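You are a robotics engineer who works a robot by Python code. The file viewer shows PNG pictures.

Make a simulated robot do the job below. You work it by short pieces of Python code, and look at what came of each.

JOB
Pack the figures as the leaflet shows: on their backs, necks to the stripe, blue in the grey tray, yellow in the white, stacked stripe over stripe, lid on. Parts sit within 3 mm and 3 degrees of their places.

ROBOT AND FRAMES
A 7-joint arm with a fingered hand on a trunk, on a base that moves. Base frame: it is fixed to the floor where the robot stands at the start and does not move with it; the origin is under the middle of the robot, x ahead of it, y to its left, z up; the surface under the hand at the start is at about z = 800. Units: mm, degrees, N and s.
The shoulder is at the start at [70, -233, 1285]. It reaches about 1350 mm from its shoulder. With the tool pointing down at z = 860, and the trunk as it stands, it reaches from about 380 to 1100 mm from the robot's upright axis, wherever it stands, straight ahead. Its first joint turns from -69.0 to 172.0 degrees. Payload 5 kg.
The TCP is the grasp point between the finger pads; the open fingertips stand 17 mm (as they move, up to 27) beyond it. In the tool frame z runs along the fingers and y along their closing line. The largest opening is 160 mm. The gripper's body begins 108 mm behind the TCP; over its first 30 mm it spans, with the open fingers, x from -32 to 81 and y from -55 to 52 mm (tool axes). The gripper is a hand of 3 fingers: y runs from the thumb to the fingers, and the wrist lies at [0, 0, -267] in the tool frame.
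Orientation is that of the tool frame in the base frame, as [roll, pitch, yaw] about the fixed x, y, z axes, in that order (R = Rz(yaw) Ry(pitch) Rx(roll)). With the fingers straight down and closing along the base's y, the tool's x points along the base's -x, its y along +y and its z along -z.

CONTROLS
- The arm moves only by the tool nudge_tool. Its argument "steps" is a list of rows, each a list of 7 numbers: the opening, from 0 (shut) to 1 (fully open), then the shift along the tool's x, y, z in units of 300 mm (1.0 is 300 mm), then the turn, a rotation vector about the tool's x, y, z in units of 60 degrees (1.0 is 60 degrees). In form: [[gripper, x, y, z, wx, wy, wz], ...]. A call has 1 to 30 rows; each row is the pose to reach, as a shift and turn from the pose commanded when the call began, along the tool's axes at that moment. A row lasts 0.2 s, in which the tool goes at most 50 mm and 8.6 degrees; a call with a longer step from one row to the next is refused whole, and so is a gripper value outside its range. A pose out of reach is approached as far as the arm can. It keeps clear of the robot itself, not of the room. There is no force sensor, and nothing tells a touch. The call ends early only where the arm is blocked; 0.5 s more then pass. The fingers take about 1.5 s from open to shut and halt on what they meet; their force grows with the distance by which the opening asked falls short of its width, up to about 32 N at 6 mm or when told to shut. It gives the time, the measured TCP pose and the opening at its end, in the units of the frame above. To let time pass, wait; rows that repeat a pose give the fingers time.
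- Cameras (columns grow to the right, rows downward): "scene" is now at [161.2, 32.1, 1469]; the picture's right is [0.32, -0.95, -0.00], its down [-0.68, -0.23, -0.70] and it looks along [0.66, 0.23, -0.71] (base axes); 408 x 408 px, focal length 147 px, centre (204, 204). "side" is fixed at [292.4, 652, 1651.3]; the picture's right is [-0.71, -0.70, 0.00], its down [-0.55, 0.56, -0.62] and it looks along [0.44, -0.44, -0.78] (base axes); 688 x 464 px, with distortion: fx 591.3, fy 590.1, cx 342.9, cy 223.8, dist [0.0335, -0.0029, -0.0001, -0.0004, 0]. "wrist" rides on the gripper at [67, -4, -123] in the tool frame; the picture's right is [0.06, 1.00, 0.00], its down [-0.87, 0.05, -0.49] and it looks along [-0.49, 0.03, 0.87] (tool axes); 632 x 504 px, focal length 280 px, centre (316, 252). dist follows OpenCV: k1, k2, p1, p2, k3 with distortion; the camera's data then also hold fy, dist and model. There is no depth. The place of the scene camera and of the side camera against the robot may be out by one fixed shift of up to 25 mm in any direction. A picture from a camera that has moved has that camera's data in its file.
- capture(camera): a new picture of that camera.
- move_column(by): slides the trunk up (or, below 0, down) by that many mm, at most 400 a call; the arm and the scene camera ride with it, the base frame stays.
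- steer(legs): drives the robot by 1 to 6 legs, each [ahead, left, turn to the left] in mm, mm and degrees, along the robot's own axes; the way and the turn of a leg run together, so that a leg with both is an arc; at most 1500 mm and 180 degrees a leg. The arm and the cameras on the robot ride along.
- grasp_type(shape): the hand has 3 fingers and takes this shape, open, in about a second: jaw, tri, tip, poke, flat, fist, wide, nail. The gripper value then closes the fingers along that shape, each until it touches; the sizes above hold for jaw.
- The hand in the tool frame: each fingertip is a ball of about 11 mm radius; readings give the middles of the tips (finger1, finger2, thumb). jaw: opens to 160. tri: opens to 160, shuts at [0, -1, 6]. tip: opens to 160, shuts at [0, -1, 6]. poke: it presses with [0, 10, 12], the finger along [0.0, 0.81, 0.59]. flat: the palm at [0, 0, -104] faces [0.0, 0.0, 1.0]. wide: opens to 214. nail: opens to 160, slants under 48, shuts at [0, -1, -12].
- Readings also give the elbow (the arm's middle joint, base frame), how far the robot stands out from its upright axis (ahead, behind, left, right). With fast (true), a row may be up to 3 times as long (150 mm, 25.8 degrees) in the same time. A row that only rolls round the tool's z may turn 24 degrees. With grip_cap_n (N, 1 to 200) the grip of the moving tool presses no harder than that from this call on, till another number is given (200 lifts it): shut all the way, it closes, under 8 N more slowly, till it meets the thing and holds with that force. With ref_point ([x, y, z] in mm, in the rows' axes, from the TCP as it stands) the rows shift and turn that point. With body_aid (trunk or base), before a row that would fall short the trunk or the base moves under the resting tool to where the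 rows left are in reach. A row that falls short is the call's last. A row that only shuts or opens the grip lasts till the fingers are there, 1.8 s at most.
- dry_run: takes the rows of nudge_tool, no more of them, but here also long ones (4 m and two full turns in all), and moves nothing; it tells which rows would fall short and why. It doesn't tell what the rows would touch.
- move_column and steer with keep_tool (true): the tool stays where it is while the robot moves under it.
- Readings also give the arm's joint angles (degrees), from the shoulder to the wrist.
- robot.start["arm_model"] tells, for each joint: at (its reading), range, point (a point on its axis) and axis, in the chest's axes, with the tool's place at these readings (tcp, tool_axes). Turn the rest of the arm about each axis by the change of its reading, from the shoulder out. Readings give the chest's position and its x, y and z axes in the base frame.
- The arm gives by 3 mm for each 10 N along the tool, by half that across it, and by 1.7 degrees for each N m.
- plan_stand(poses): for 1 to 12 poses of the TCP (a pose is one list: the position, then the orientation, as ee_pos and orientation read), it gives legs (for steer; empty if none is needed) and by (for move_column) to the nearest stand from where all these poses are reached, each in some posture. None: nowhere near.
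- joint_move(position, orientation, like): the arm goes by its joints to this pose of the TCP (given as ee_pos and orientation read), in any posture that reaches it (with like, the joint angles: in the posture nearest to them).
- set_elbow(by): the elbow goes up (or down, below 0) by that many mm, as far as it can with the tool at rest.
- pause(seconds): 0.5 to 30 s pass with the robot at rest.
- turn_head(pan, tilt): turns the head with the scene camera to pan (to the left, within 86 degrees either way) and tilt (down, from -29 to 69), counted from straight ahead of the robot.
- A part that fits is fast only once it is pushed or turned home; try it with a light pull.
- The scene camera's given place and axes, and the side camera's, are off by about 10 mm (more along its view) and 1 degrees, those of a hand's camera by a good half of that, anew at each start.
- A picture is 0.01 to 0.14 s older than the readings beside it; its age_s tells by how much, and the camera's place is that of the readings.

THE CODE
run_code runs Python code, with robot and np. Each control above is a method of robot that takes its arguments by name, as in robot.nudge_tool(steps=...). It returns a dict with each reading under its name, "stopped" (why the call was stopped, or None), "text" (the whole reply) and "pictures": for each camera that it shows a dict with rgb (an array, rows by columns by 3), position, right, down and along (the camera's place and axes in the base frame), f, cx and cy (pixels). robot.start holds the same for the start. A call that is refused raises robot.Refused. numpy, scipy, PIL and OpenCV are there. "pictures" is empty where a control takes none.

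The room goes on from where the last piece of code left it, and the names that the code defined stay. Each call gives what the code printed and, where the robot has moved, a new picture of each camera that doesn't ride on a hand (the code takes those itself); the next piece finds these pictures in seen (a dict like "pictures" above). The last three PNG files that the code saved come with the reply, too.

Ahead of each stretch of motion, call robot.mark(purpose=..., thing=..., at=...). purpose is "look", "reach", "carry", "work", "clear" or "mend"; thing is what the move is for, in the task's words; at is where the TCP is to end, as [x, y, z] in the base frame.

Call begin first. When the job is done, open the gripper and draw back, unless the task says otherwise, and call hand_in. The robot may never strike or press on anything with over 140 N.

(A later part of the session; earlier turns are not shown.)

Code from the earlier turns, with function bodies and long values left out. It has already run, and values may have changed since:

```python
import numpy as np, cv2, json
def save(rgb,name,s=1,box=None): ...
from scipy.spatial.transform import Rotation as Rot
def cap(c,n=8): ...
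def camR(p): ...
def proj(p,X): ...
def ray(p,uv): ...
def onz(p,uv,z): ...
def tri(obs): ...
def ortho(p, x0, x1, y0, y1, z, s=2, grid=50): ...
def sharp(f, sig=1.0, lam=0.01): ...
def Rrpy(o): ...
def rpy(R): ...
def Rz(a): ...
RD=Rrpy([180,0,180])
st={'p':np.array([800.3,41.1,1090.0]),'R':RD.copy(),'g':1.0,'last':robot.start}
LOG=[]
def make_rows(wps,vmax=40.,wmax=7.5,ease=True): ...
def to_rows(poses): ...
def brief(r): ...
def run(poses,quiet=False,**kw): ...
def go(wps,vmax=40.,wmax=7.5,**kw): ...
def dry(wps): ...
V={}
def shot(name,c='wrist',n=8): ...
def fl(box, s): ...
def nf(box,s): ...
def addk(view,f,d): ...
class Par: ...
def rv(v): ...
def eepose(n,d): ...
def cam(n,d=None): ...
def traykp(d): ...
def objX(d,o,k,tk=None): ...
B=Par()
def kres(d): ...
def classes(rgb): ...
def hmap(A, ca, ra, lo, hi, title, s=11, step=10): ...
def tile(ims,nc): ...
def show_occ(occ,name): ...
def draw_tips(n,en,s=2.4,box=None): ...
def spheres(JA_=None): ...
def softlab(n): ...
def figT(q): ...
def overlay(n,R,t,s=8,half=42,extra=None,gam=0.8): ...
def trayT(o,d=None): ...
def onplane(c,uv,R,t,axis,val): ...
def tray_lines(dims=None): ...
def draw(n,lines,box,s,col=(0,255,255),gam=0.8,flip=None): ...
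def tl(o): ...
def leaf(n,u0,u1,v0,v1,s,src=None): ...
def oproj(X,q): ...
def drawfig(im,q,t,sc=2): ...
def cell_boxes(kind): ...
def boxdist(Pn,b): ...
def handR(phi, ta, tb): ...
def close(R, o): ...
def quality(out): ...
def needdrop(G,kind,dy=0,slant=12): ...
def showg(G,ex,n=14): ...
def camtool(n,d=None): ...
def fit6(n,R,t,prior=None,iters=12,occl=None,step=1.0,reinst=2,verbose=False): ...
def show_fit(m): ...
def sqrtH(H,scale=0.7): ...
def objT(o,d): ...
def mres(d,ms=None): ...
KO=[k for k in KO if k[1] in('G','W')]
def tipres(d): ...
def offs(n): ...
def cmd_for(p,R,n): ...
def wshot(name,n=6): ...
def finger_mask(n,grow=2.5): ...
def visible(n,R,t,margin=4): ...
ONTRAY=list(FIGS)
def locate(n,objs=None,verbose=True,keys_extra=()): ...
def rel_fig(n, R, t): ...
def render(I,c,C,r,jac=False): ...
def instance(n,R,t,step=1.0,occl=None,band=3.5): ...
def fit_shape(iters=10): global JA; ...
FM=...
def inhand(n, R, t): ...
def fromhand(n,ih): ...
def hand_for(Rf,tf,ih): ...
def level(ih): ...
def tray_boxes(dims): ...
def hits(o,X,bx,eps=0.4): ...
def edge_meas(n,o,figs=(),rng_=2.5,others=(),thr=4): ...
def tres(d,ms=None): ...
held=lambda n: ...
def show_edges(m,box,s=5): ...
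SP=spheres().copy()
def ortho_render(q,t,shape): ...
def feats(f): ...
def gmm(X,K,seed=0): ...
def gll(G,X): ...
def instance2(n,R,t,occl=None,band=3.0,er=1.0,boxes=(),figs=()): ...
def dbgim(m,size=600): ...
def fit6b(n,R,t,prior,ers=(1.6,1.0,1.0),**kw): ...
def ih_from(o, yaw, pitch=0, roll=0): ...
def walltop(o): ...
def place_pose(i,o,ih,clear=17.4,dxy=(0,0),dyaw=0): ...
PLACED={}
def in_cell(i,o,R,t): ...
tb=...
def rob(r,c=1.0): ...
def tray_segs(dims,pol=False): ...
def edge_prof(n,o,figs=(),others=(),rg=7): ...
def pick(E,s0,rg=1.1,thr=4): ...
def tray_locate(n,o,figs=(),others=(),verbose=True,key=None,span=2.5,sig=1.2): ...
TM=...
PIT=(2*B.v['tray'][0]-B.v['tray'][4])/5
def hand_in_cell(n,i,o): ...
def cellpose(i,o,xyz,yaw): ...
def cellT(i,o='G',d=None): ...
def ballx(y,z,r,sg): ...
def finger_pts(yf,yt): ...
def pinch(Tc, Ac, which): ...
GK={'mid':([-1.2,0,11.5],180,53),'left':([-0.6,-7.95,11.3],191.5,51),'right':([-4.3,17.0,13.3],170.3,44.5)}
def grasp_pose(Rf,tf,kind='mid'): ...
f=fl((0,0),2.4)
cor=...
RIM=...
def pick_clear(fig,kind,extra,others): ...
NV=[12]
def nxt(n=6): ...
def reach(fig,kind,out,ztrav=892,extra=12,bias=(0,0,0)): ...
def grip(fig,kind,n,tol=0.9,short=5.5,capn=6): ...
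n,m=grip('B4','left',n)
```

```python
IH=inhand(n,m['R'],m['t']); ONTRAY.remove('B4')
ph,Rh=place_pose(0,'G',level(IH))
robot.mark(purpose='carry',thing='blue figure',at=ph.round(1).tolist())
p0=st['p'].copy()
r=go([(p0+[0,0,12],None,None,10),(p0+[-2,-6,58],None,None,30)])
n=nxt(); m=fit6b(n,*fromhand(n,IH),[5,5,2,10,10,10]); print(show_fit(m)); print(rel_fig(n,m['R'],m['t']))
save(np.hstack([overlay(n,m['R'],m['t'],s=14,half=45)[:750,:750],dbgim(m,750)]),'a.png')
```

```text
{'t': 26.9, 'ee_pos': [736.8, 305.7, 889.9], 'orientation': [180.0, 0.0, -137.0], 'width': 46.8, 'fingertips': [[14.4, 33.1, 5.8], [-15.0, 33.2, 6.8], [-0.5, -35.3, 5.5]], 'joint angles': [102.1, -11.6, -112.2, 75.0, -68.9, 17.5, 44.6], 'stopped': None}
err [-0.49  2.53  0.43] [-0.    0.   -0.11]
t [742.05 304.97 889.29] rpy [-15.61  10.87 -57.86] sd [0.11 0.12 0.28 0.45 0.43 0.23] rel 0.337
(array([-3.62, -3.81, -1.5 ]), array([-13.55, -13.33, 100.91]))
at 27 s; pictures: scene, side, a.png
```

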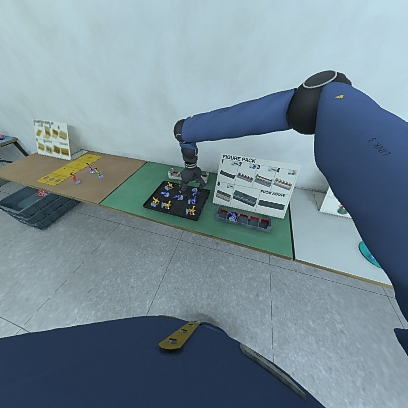

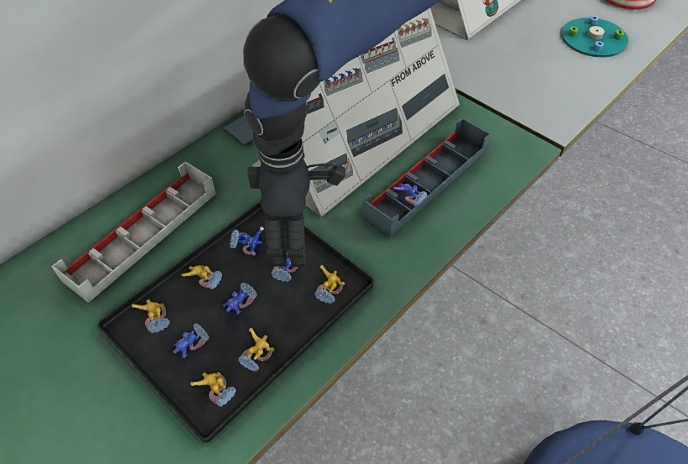

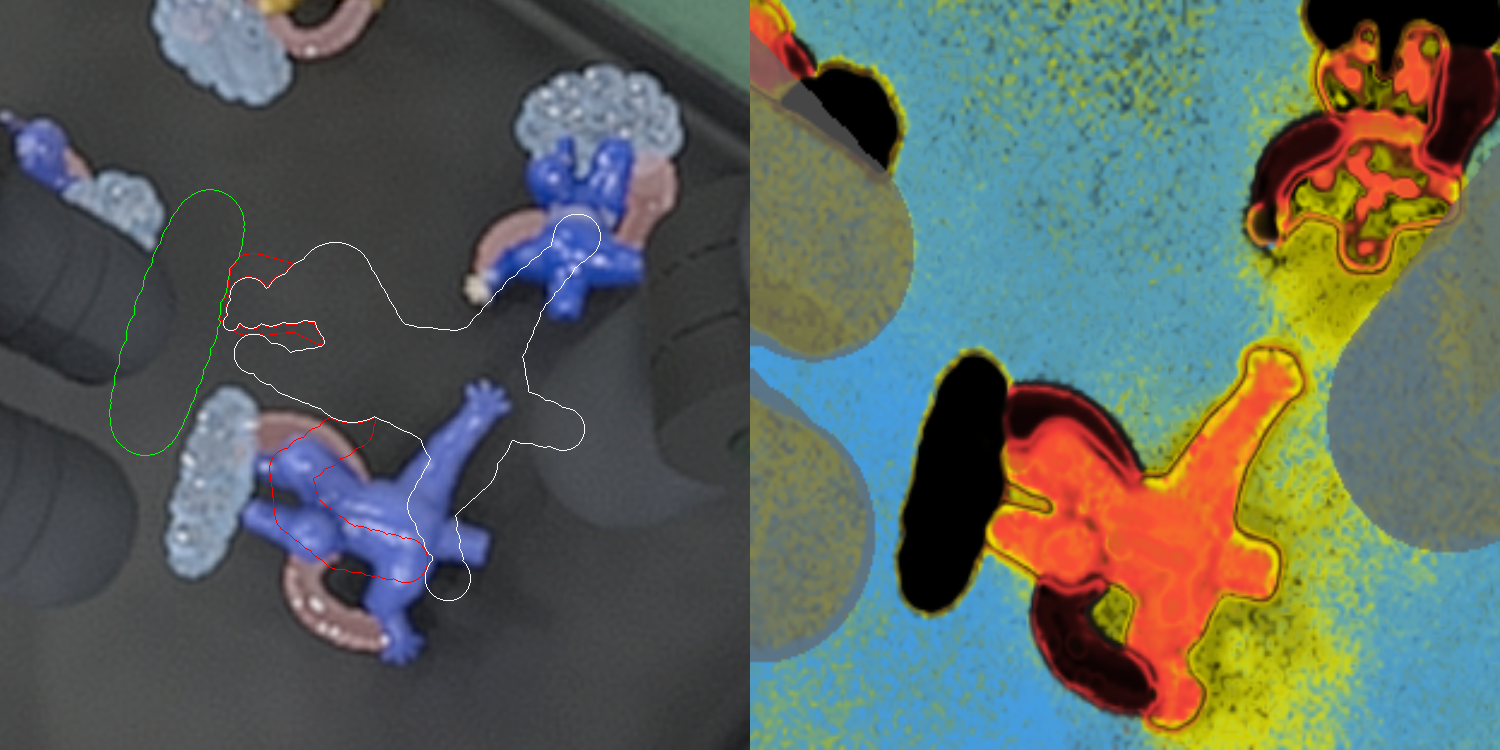

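```python
ms=locate(n,verbose=False)
m=fit6(n,*objT('B4',B.v),prior=[30,30,.3,1,1,30],occl=finger_mask(n,0)); print(show_fit(m),B.v['B4'])
def moved(fig,m):
    global FM
    old=fig+'_%d'%NV[0]; B.add(old,B.v[fig].copy())
    for q in FM:
        if q['obj']==fig: q['obj']=old
    m['obj']=fig; FM.append(m); B.v[fig]=np.r_[m['t'][:2],rpy(m['R'])[2]]; B.fit(lambda d:mres(d,[m]),keys=[fig]); print(fig,B.v[fig])
moved('B4',m); ONTRAY.append('B4')
GK={'mid':([-1.8,0,9.8],180,51),'left':([-0.9,-7.9,8.8],191.9,48),'right':([-4.3,17.0,12.3],170.0,41)}
pg,Rg=grasp_pose(*objT('B4',B.v),'left'); pc=pg-np.array([1.3,2.2,-0.9]); g=62/160
robot.mark(purpose='mend',thing='blue figure',at=pg.round(1).tolist())
r=go([(pc+[0,0,36],Rg,g,14),(pc+[0,0,12],Rg,g,20),(pc,Rg,g,12)])
n=nxt(); locate(n,verbose=False); m=fit6(n,*objT('B4',B.v),prior=[10,10,.3,.5,.5,10],occl=finger_mask(n,0)); print(show_fit(m),B.v['B4']); print('TCP in fig',rel_fig(n,*objT('B4',B.v)))
```

```text
t [747.29 316.05 819.76] rpy [  0.24   0.69 -59.48] sd [0.16 0.18 0.54 0.62 0.61 0.34] rel 0.017 [746.53 315.03 -58.51]
B4 [747.35 316.15 -59.83]
{'t': 28.6, 'ee_pos': [739.1, 311.8, 828.7], 'orientation': [-179.9, 0.0, -138.0], 'width': 61.9, 'fingertips': [[14.4, 43.1, 5.4], [-15.1, 41.1, 6.0], [-0.7, -42.5, 4.9]], 'joint angles': [97.7, -13.2, -115.0, 71.9, -66.5, 14.9, 44.6], 'stopped': None}
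err [ 0.33  1.05 -0.49] [-0.07 -0.07 -0.07]
t [747.09 315.89 819.98] rpy [  0.09   1.11 -59.16] sd [0.09 0.1  0.23 0.37 0.41 0.25] rel 0.031 [747.35 316.15 -59.83]
TCP in fig (array([ 0.68, -9.57,  9.94]), array([ -0.  ,  -0.13, 101.85]))
at 29 s; pictures: scene, side
```

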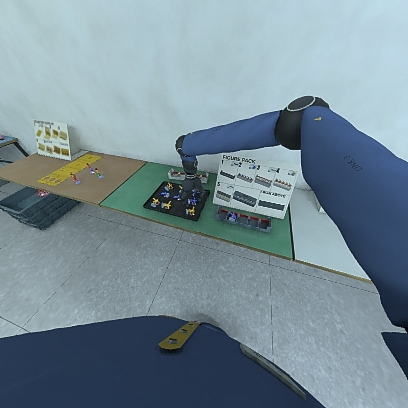

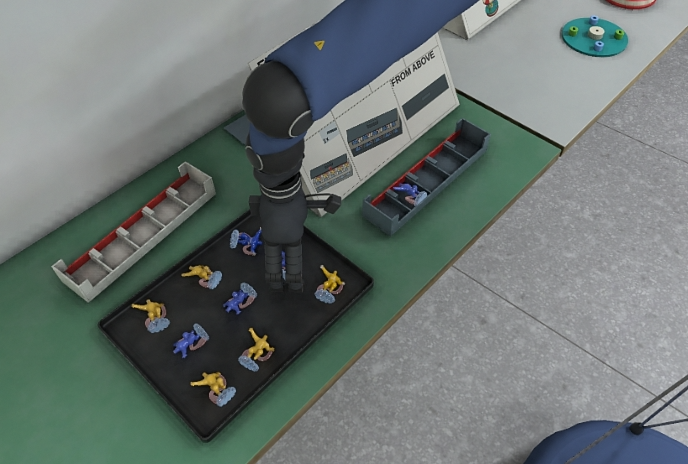

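```python
def grip(fig,kind,n,tol=0.9,short=9,capn=6,gain=0.8):
    pg,Rg=grasp_pose(*objT(fig,B.v),kind); w=GK[kind][2]; Rf=objT(fig,B.v)[0]
    for it in range(2):
        te,Re=eepose(n,B.v); err=te-pg; ae=np.degrees(Rot.from_matrix(Re@Rg.T).as_rotvec()[2]); el=np.abs(Rf.T@err)/[1.5,1,.9]
        if el.max()<tol*(1 if it==0 else 1.3) and abs(ae)<1.0: break
        r=run([(st['p']-gain*err,Rz(-ae*gain)@st['R'],st['g'])],quiet=True); n=nxt(4); locate(n,verbose=False); print(n,'TCP in fig',rel_fig(n,*objT(fig,B.v)),'width',r['width'])
    r=run([(st['p'].copy(),st['R'].copy(),(w-short)/160)],grip_cap_n=capn)
    n=nxt(); locate(n,[f for f in ONTRAY if f!=fig],verbose=False)
    m=fit6(n,*objT(fig,B.v),prior=[10,10,.4,3,3,10],occl=finger_mask(n,0)); print(n,show_fit(m),B.v[fig]); print('TCP in fig',rel_fig(n,m['R'],m['t']))
    te,Re=eepose(n,B.v); print('tips in fig',((V[n]['tips']@Re.T+te-m['t'])@m['R']).round(1).tolist())
    save(draw_tips(n,n,4,(150,110,510,360)),'a.png'); return n,m
n,m=grip('B4','left',n)
```

```text
w19 TCP in fig (array([-0.96, -8.51,  8.38]), array([  0.02,  -0.15, 101.87])) width 61.9
{'t': 30.5, 'ee_pos': [739.4, 312.2, 828.1], 'orientation': [-179.9, 0.0, -138.0], 'width': 44.9, 'fingertips': [[15.1, 30.1, 5.2], [-14.6, 35.2, 5.9], [0.6, -34.7, 4.7]], 'joint angles': [97.5, -13.5, -115.0, 71.5, -66.5, 14.9, 44.5], 'stopped': None}
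err [ 0.11 -0.32 -0.18] [-0.07 -0.07 -0.11]
w20 t [745.26 318.37 819.85] rpy [  0.42   1.77 -59.97] sd [0.12 0.12 0.28 0.38 0.41 0.26] rel 0.035 [747.35 316.15 -59.83]
TCP in fig (array([ 1.33, -7.61,  7.98]), array([ -1.77,   0.57, 101.97]))
tips in fig [[-24.8, -28.6, 2.0], [-35.9, -0.6, 0.8], [35.5, -1.0, 4.4]]
at 31 s; pictures: scene, side, a.png
```

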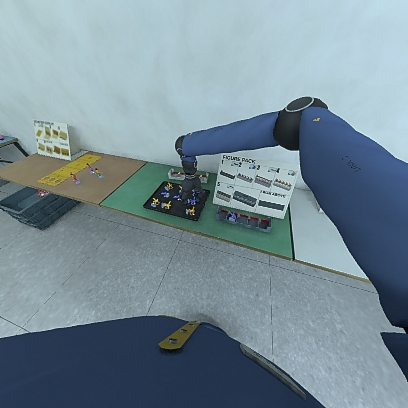

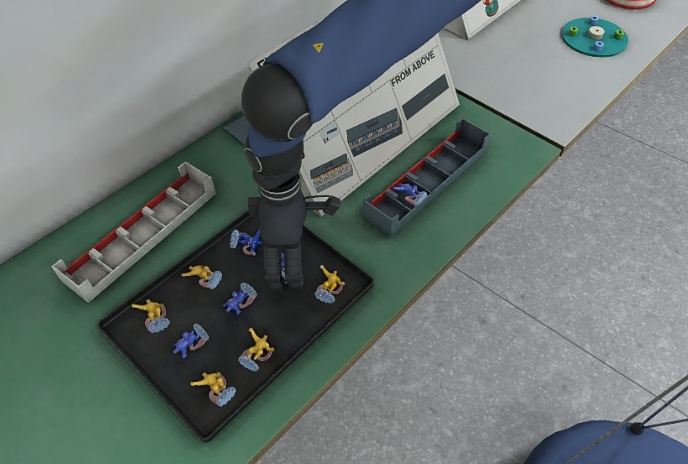

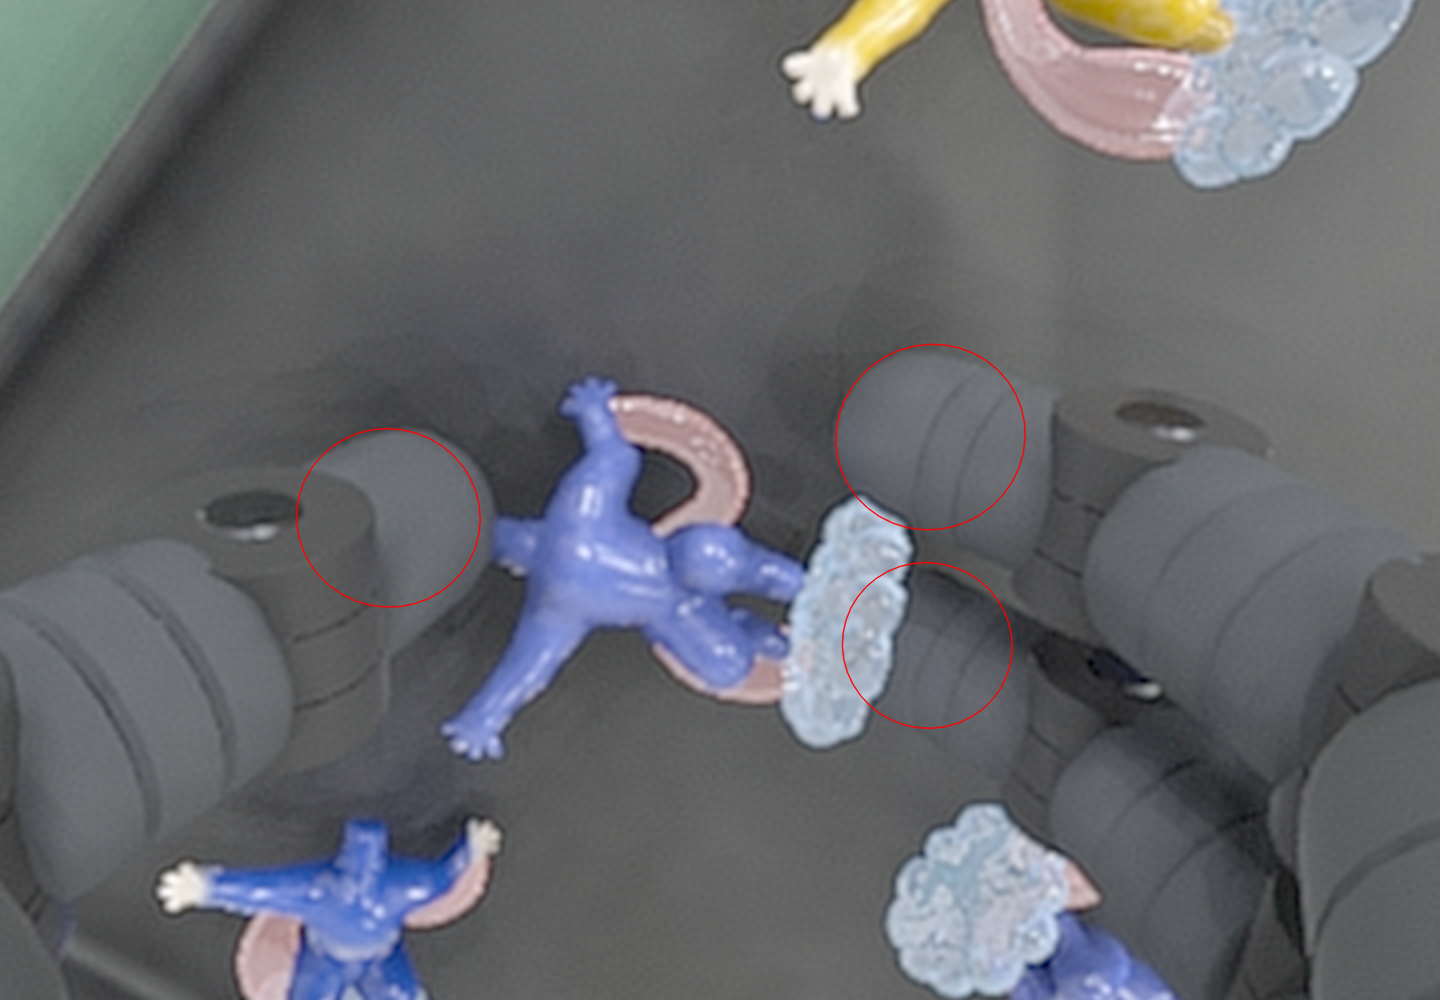

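```python
IH=inhand(n,m['R'],m['t']); ONTRAY.remove('B4')
ph,Rh=place_pose(0,'G',level(IH))
robot.mark(purpose='carry',thing='blue figure',at=ph.round(1).tolist())
def lift(ih,dz=60,side=(-2,-6)):
    p0=st['p'].copy(); r=go([(p0+[0,0,12],None,None,10),(p0+[side[0],side[1],dz],None,None,30)])
    n=nxt(); m=fit6b(n,*fromhand(n,ih),[5,5,2,10,10,10]); print(show_fit(m)); print(rel_fig(n,m['R'],m['t']))
    te,Re=eepose(n,B.v); print('tips in fig',((V[n]['tips']@Re.T+te-m['t'])@m['R']).round(1).tolist())
    save(np.hstack([overlay(n,m['R'],m['t'],s=14,half=45)[:750,:750],dbgim(m,750)]),'a.png'); return n,m
n,m=lift(IH)
```

```text
{'t': 31.8, 'ee_pos': [737.7, 308.2, 886.0], 'orientation': [-179.9, 0.1, -138.0], 'width': 44.4, 'fingertips': [[15.0, 29.2, 5.6], [-15.6, 35.0, 7.0], [0.6, -34.7, 4.7]], 'joint angles': [101.7, -12.1, -112.6, 74.3, -68.6, 17.3, 45.4], 'stopped': None}
err [ 0.41  1.68 -2.28] [-0.01 -0.14 -0.12]
t [743.7  313.18 878.74] rpy [ -0.29   1.29 -59.99] sd [0.14 0.14 0.35 0.41 0.41 0.28] rel 0.062
(array([ 1.06, -7.26,  7.48]), array([ -1.35,  -0.07, 102.  ]))
tips in fig [[-24.2, -28.0, 1.2], [-36.2, 0.8, -0.3], [35.2, -0.6, 3.6]]
at 32 s; pictures: scene, side, a.png
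```

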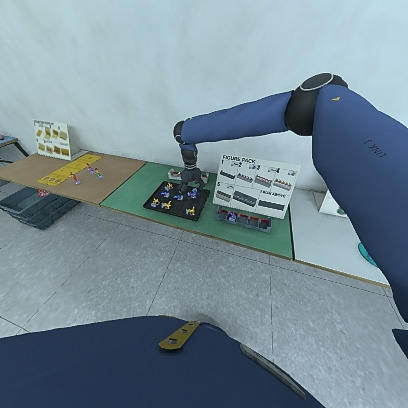

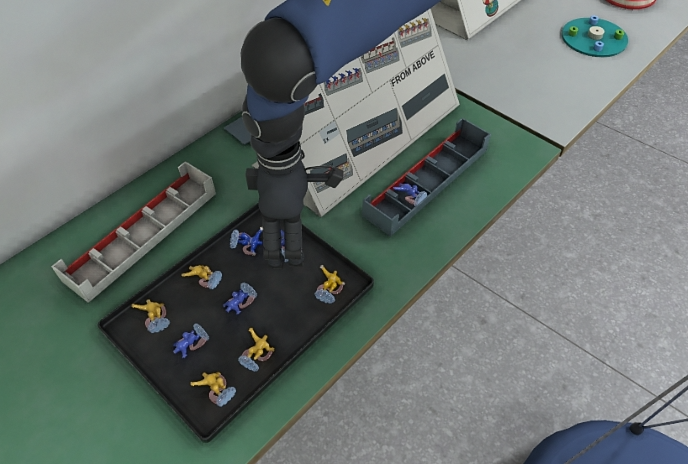

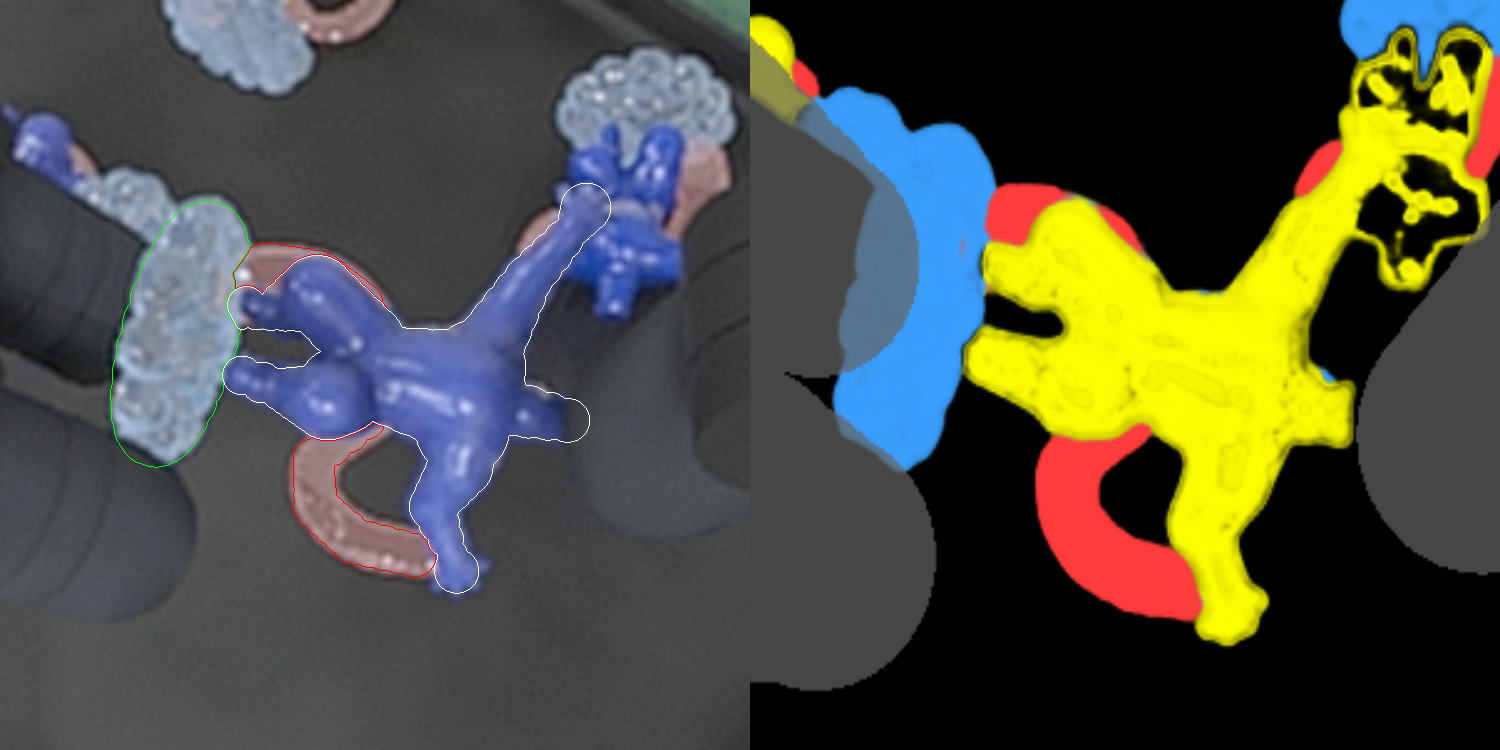

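```python
IH=ih_from([1.2,-7.5,7.9],102.6)
def placed_figs(o):
    out=[]
    for k,(oo,i,l,yaw) in PLACED.items():
        if oo==o: Rt,tt=trayT(o); out.append((Rt@Rz(yaw),tt+Rt@(l+[0,(2-i)*PIT,B.v['tray'][3]])))
    return out
def sight(i,o,fit=True):
    n=nxt(); TM.append(tray_locate(n,o,held(n)+placed_figs(o)))
    l,a=in_cell(i,o,*fromhand(n,IH)); print('held in cell',l,a,'tcp above wall %.1f'%(eepose(n,B.v)[0][2]-walltop(o)))
    m=None
    if fit:
        m=fit6b(n,*fromhand(n,IH),[5,5,.5,3,3,10],boxes=tb(o),figs=placed_figs(o)); print('  fit',rel_fig(n,m['R'],m['t']),'rel %.3f'%m['rel'])
    R,t=trayT(o); save(draw(n,[l@R.T+t for l in tray_lines()],(150,90,490,380),4,flip=False,gam=.7),'a.png'); return n,m
def carry(i,o,above,clear=17.0,ztrav=None,colour='blue figure'):
    ph,Rh=place_pose(i,o,IH,clear); p0=st['p'].copy(); zt=walltop(o)+70 if ztrav is None else ztrav
    d=ph-p0; d[2]=0; D=np.linalg.norm(d); d/=D
    robot.mark(purpose='carry',thing=colour,at=ph.round(1).tolist())
    wp=[(np.r_[(p0+d*min(60,D*.3))[:2],max(zt,p0[2])],None,None,40)] if zt>p0[2]+8 else []
    wp+=[(np.r_[(ph-d*22)[:2],zt],Rh,None,45)]
    if above<32: wp+=[(ph+[0,0,34],Rh,None,25)]
    wp+=[(ph+[0,0,above],Rh,None,20)]
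    go(wp); return sight(i,o)
n,m=carry(0,'G',34)
```

```text
{'t': 35.2, 'ee_pos': [696.8, 105.1, 875.7], 'orientation': [179.8, 0.0, -76.3], 'width': 44.3, 'fingertips': [[15.0, 29.2, 5.6], [-15.6, 35.0, 7.0], [0.6, -34.7, 4.7]], 'joint angles': [110.2, 5.1, -123.2, 101.6, -55.8, 13.7, -8.9], 'stopped': None}
err [-1.62  0.64  0.22] [-0.05  0.19  0.04]
w22 edges 133/133 cross 91 med 0.18 e_w22 [-1.01  0.37  0.35  0.    0.02 -0.01] tcp [695.53 104.84 876.03]
held in cell [-2.21 -1.86 43.66] [0.03 0.12 0.05] tcp above wall 51.6
  fit (array([ 1.23, -8.01,  8.44]), array([ -1.72,  -0.4 , 102.06])) rel 0.047
at 35 s; pictures: scene, side, a.png
```

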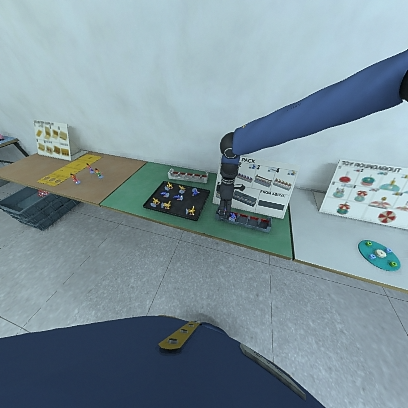

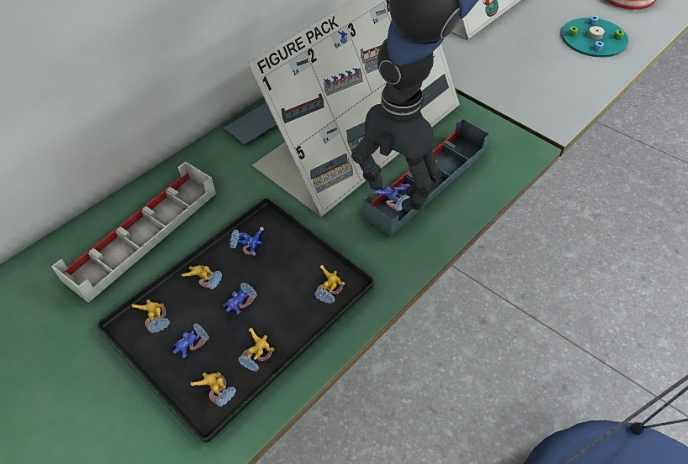

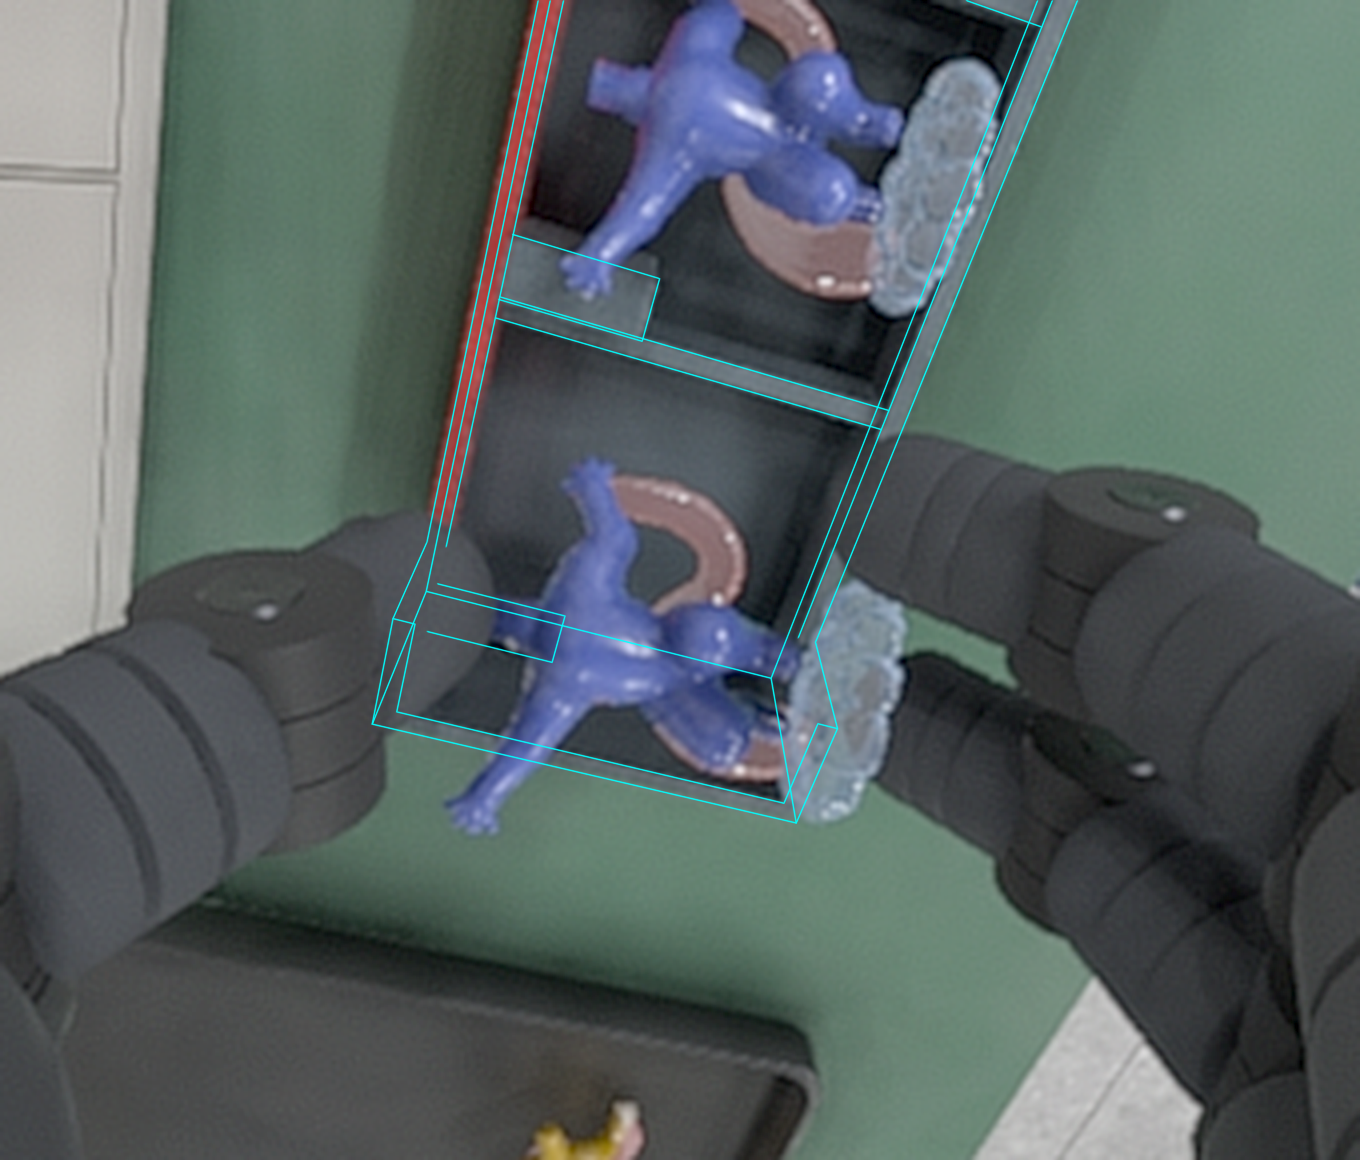

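```python
def tray_moved(o,since,views):
    global KO
    old=o+'_%d'%since; B.add(old,B.v[o].copy()); KO=[(v,old if oo==o else oo,k,uv) for v,oo,k,uv in KO]
    for q in TM:
        if q['obj']==o and int(q['n'][1:])<since: q['obj']=old
    B.pr[o]=(B.v[o].copy(),np.array([5,5,.1,2.]))
    tray_refit(o)
def tray_refit(o):
    ms=[q for q in TM if q['obj']==o]; B.fit(lambda d:rob(tres(d,ms),.7)*.6,keys=[o]+list({'e_'+q['n'] for q in ms if q['n'][0]=='w'})); print(o,B.v[o],B.sd[o])
def objX(d,o,k,tk=None):
    q=d[o]; return Rz(q[3])@(tk or traykp(d))[k]+q[:3]
tray_moved('G',12,None)
def lower(i,o,n,dxy=(0,0),clear=17.0,dyaw=0,fit=False):
    ph,Rh=place_pose(i,o,IH,clear,dxy,dyaw); pc,Rc=cmd_for(ph,Rh,n); dz=st['p'][2]-pc[2]
    go([(pc+[0,0,dz*.7],Rc,None,10),(pc+[0,0,min(8,dz*.3)],Rc,None,14),(pc,Rc,None,7)] if dz>15 else [(pc,Rc,None,6)]); return sight(i,o,fit)
n,m=lower(0,'G',n,dxy=(0,-0.6),clear=17.5,fit=True)
```

```text
G [699.42  -1.53 806.22   0.93] [0.37 0.36 0.1  0.1 ]
{'t': 36.5, 'ee_pos': [701.4, 104.3, 844.5], 'orientation': [179.5, 0.2, -76.3], 'width': 44.3, 'fingertips': [[15.0, 29.2, 5.6], [-14.5, 34.6, 7.1], [0.6, -34.7, 4.7]], 'joint angles': [107.5, 4.6, -124.3, 99.6, -55.1, 12.4, -10.3], 'stopped': None}
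err [-0.13  0.83  3.09] [0.1  0.64 0.22]
w23 edges 135/138 cross 96 med 0.19 e_w23 [-0.15 -0.72 -0.45 -0.    0.    0.  ] tcp [702.03 104.04 844.35]
held in cell [ 3.05 -2.7  12.03] [0.24 0.35 0.16] tcp above wall 19.9
  fit (array([ 1.24, -7.98,  7.79]), array([ -1.85,  -0.84, 102.33])) rel 0.039
at 37 s; pictures: scene, side, a.png
```

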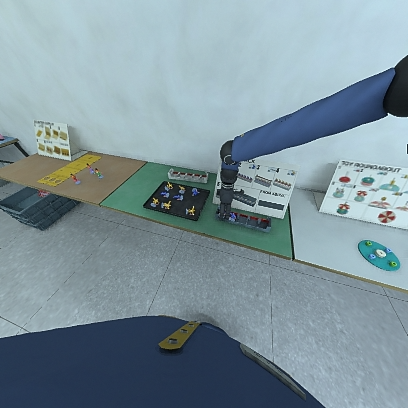

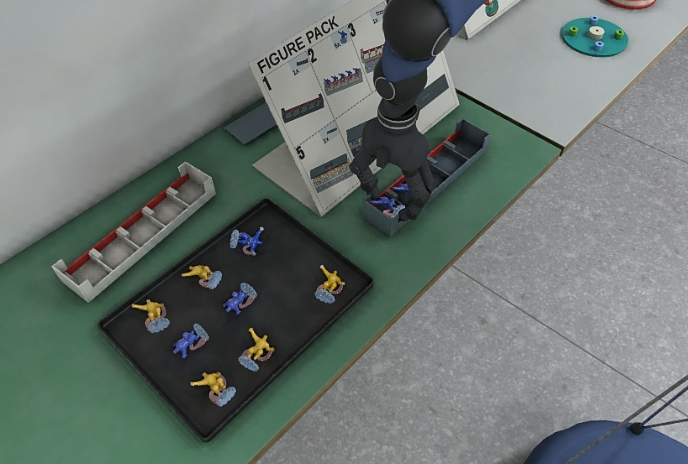

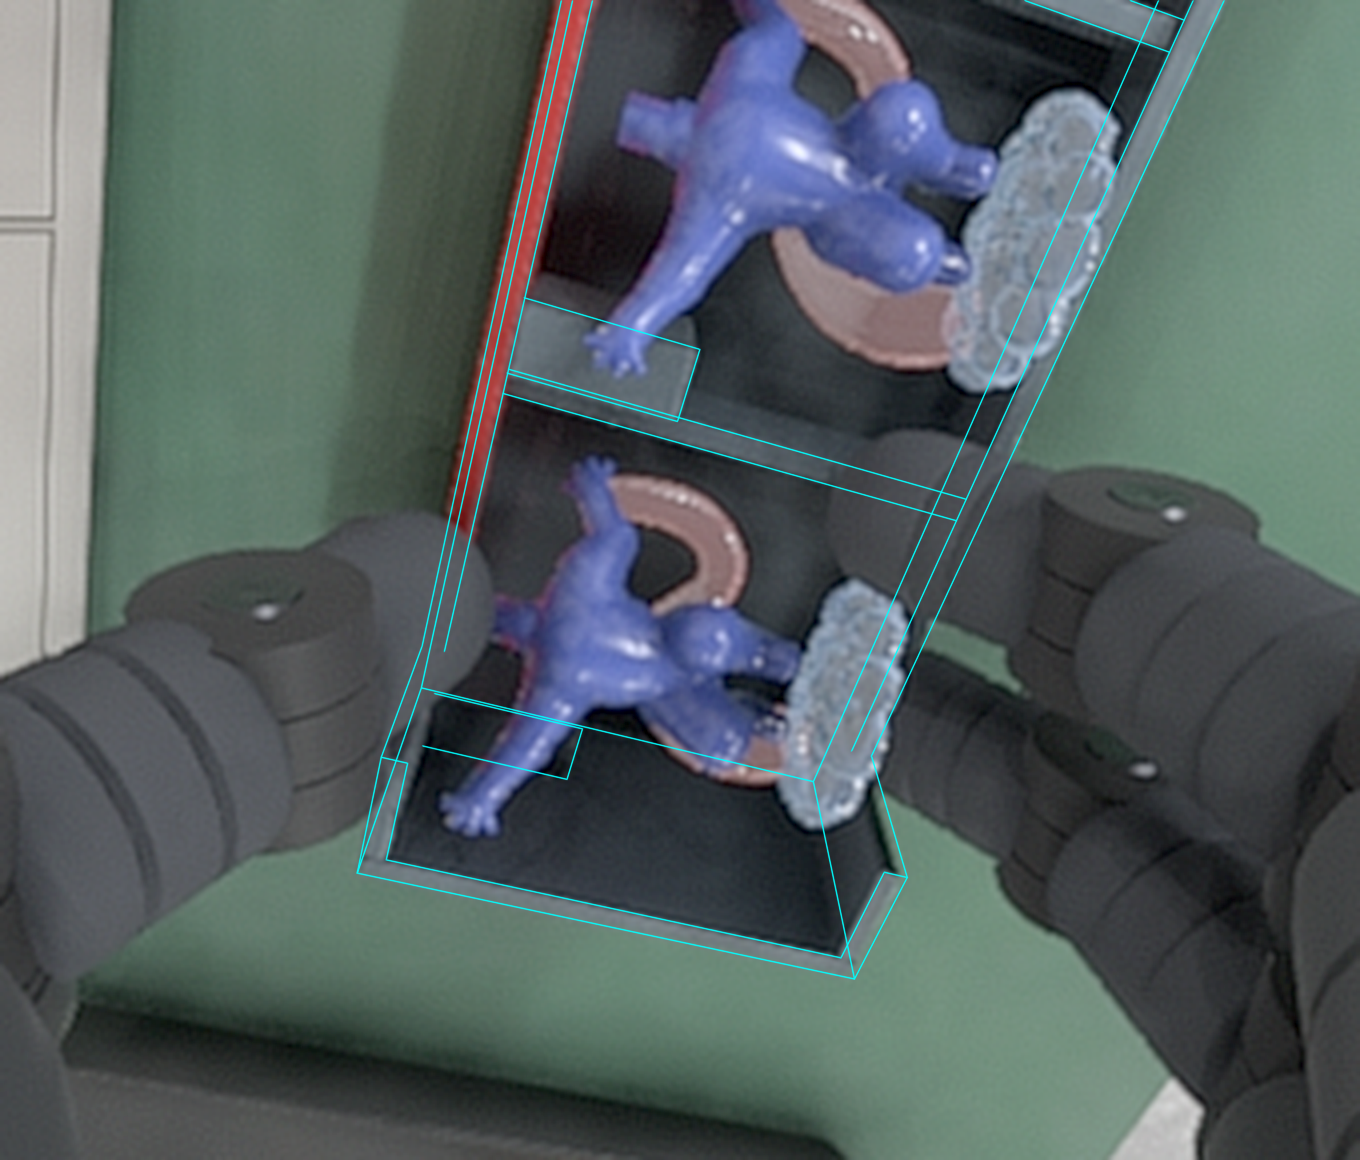

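```python
IH=ih_from([1.2,-7.8,7.9],102.8)
def trim(i,o,n,dxy=(0,0),clear=17.3,dyaw=0,gain=0.8,tol=0.9,maxit=3):
    ph,Rh=place_pose(i,o,IH,clear,dxy,dyaw)
    for it in range(maxit):
        te,Re=eepose(n,B.v); err=te-ph; ae=np.degrees(Rot.from_matrix(Re@Rh.T).as_rotvec()[2])
        if np.abs(err[:2]).max()<tol+.15*it and -0.8<err[2]<1.3 and abs(ae)<0.8: return n,True
        if it==maxit-1: break
        g=np.array([gain,gain,0.7 if err[2]>0 else 1.0]); run([(st['p']-g*err,Rz(-ae*gain)@st['R'],st['g'])],quiet=True); n,_=sight(i,o,False)
    return n,False
def release(fig,i,o,w):
    robot.mark(purpose='clear',thing='blue figure' if fig[0]=='B' else 'yellow figure',at=(st['p']+[0,0,45]).round(1).tolist())
    r=run([(st['p'].copy(),st['R'].copy(),w/160)]); return check(fig,i,o)
def check(fig,i,o):
    PLACED.pop(fig,None); n=nxt(); Rf,tf=cellT(i,o); TM.append(tray_locate(n,o,[(Rf,tf)]+placed_figs(o)))
    m=fit6b(n,Rf,tf,[5,5,.6,3,3,10],ers=(2.0,1.6,1.0,1.0),boxes=tb(o),figs=placed_figs(o)); l,a=in_cell(i,o,m['R'],m['t']); print('LIES',l,a,'rel %.3f'%m['rel'],'hand',hand_in_cell(n,i,o))
    PLACED[fig]=(o,i,l,a[2]-0.6); save(np.hstack([overlay(n,m['R'],m['t'],s=14,half=45)[:750,:750],dbgim(m,750)]),'b.png'); return n,m
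n,ok=trim(0,'G',n)
if ok: n,m=release('B4',0,'G',60)
```

```text
w24 edges 131/135 cross 96 med 0.19 e_w24 [-0.33 -0.25 -0.39 -0.    0.    0.01] tcp [701.04 103.72 843.3 ]
held in cell [ 2.05 -2.67 11.  ] [ 0.4   0.62 -0.07] tcp above wall 18.8
w25 edges 134/136 cross 98 med 0.29 e_w25 [ 0.24 -0.52 -0.57 -0.    0.    0.02] tcp [700.26 103.68 842.72]
held in cell [ 1.29 -2.72 10.41] [ 0.27  0.5  -0.09] tcp above wall 18.3
{'t': 39.2, 'ee_pos': [700.2, 105.0, 842.1], 'orientation': [179.4, 0.0, -76.3], 'width': 60.2, 'fingertips': [[14.9, 39.5, 6.4], [-14.5, 42.1, 5.8], [0.0, -41.6, 4.3]], 'joint angles': [107.4, 4.5, -124.3, 99.8, -55.2, 12.1, -10.0], 'stopped': None}
err [1.75 1.14 3.57] [-0.12  0.69  0.13]
w26 edges 26/140 cross 19 med 0.41 e_w26 [ 0.06  0.55 -0.05  0.01 -0.   -0.  ] tcp [699.71 105.56 841.57]
LIES [-4.43 -0.05  3.66] [ 3.45 -8.68  1.27] rel 0.060 hand (array([ 2.03, -8.67, 17.11]), array([  0.3 ,  -0.27, 102.7 ]))
at 40 s; pictures: scene, side, a.png, b.png
```

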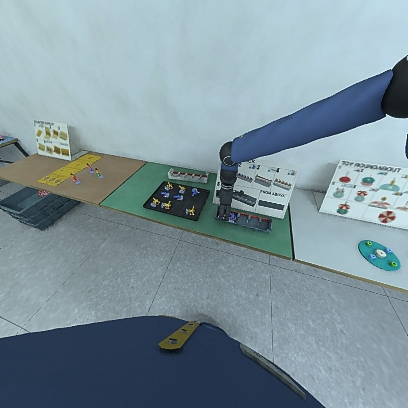

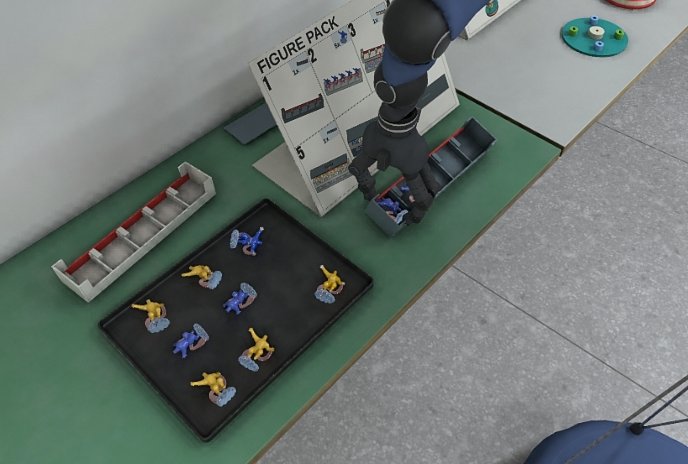

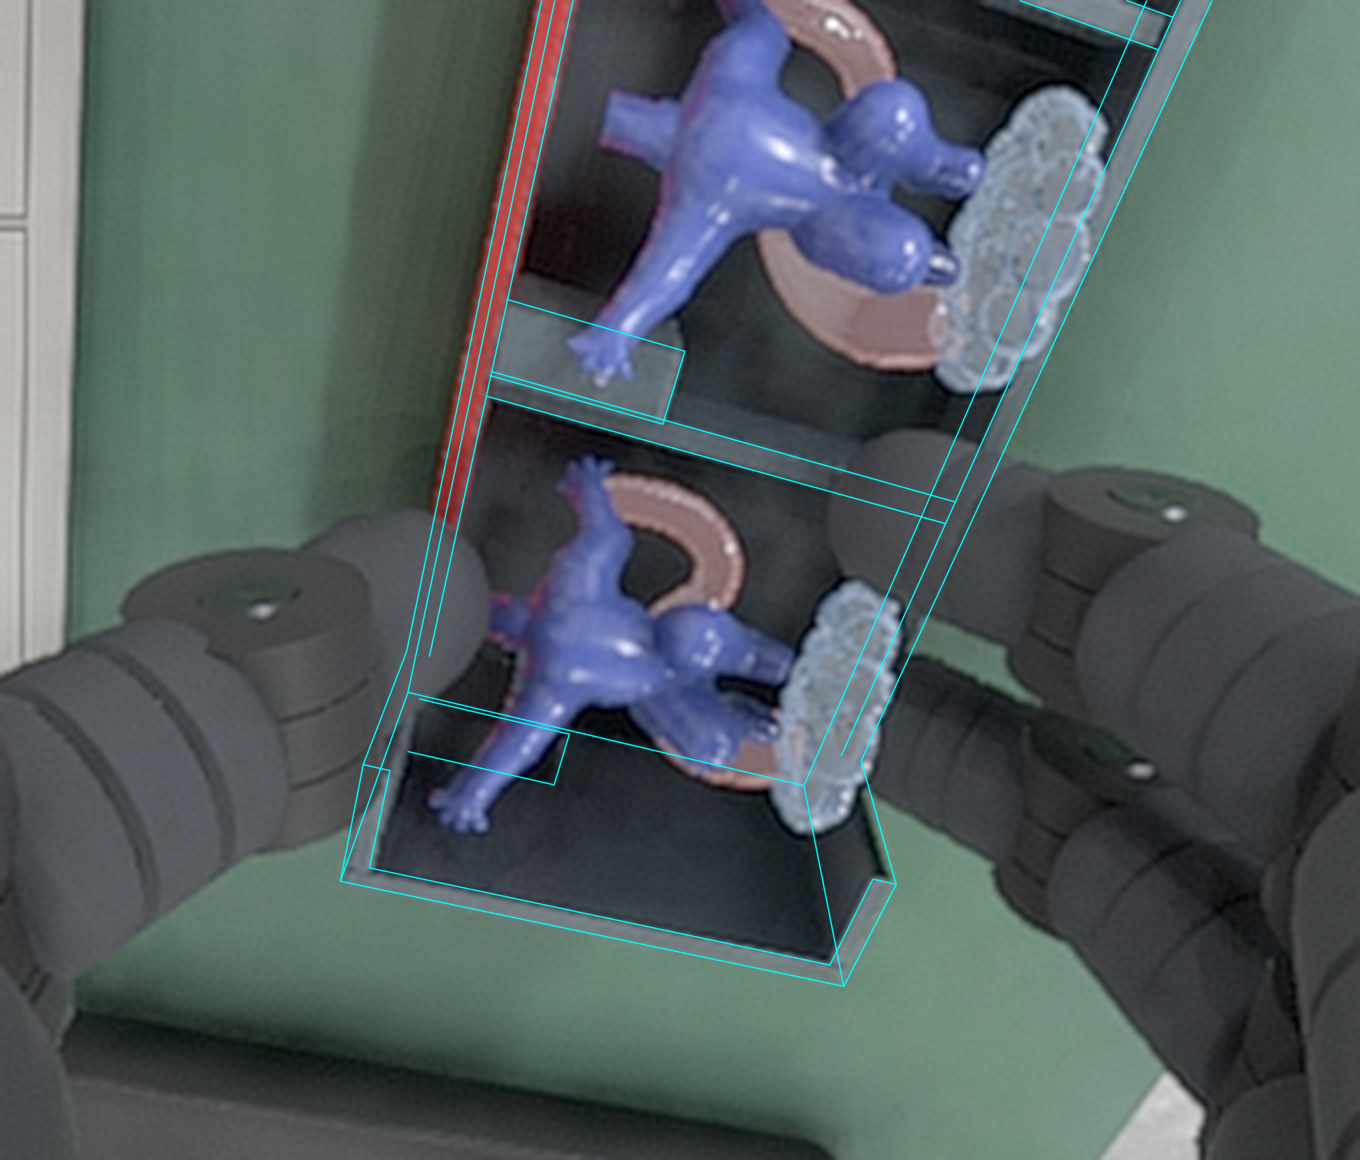

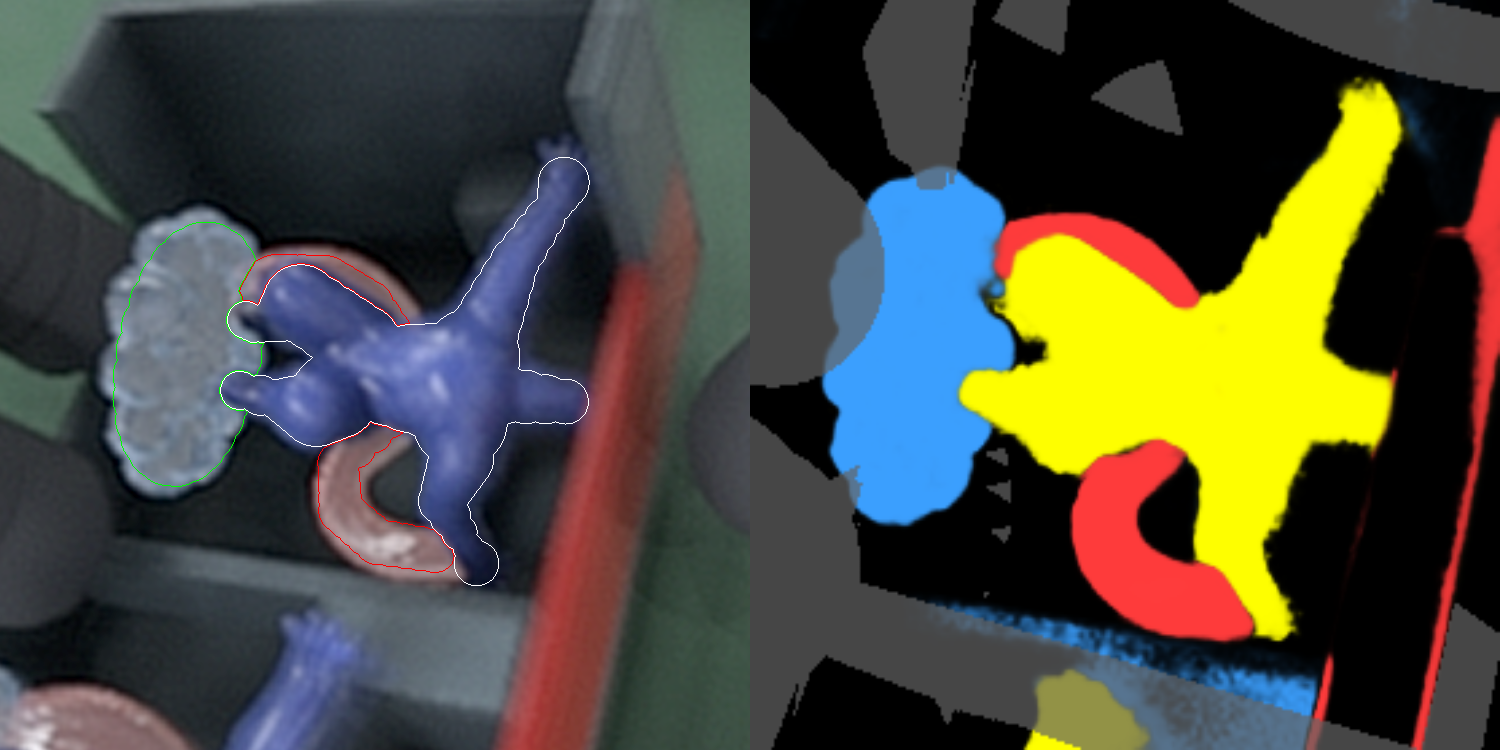

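```python
n=nxt(6); q=shot('s%d'%NV[0],'side',8)
R,t=trayT('G'); ls=[l@R.T+t for l in tray_lines()]
save(draw(n,ls,(130,0,500,400),3.5,flip=False,gam=.7),'a.png'); save(draw('s%d'%NV[0],ls,(340,100,510,250),8),'b.png')
print(V[n]['position'],V['w26']['position'],V['w25']['position'])
for l in LOG[-5:]: print(l[0],l[3]['ee_pos'],l[3]['orientation'],l[3]['fingertips'],l[3]['chest position'],l[3]['joint angles'])
```

```text
[720.2  40.8 963.8] [720.2  40.8 963.8] [721.2  40.5 966.7]
[698.42 104.46 875.48] [696.8, 105.1, 875.7] [179.8, 0.0, -76.3] [[15.0, 29.2, 5.6], [-15.6, 35.0, 7.0], [0.6, -34.7, 4.7]] [5.7, -1.9, 1286.0] [110.2, 5.1, -123.2, 101.6, -55.8, 13.7, -8.9]
[701.53 103.47 841.41] [701.4, 104.3, 844.5] [179.5, 0.2, -76.3] [[15.0, 29.2, 5.6], [-14.5, 34.6, 7.1], [0.6, -34.7, 4.7]] [5.4, -2.2, 1286.5] [107.5, 4.6, -124.3, 99.6, -55.1, 12.4, -10.3]
[699.6  103.54 839.6 ] [701.6, 103.6, 844.0] [179.1, 0.3, -76.3] [[15.0, 29.2, 5.6], [-14.9, 33.9, 5.9], [0.6, -34.7, 4.7]] [5.2, -2.3, 1286.4] [107.4, 4.7, -124.3, 99.5, -55.1, 12.7, -10.5]
[698.45 103.86 838.53] [700.2, 103.5, 842.4] [179.3, 0.1, -76.5] [[15.0, 29.2, 5.6], [-15.3, 34.3, 5.5], [0.6, -34.7, 4.7]] [5.5, -2.3, 1286.3] [107.4, 4.7, -124.2, 99.7, -55.1, 12.5, -10.3]
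[698.45 103.86 838.53] [700.2, 105.0, 842.1] [179.4, 0.0, -76.3] [[14.9, 39.5, 6.4], [-14.5, 42.1, 5.8], [0.0, -41.6, 4.3]] [5.9, -1.8, 1286.3] [107.4, 4.5, -124.3, 99.8, -55.2, 12.1, -10.0]
at 40 s; pictures: a.png, b.png
```

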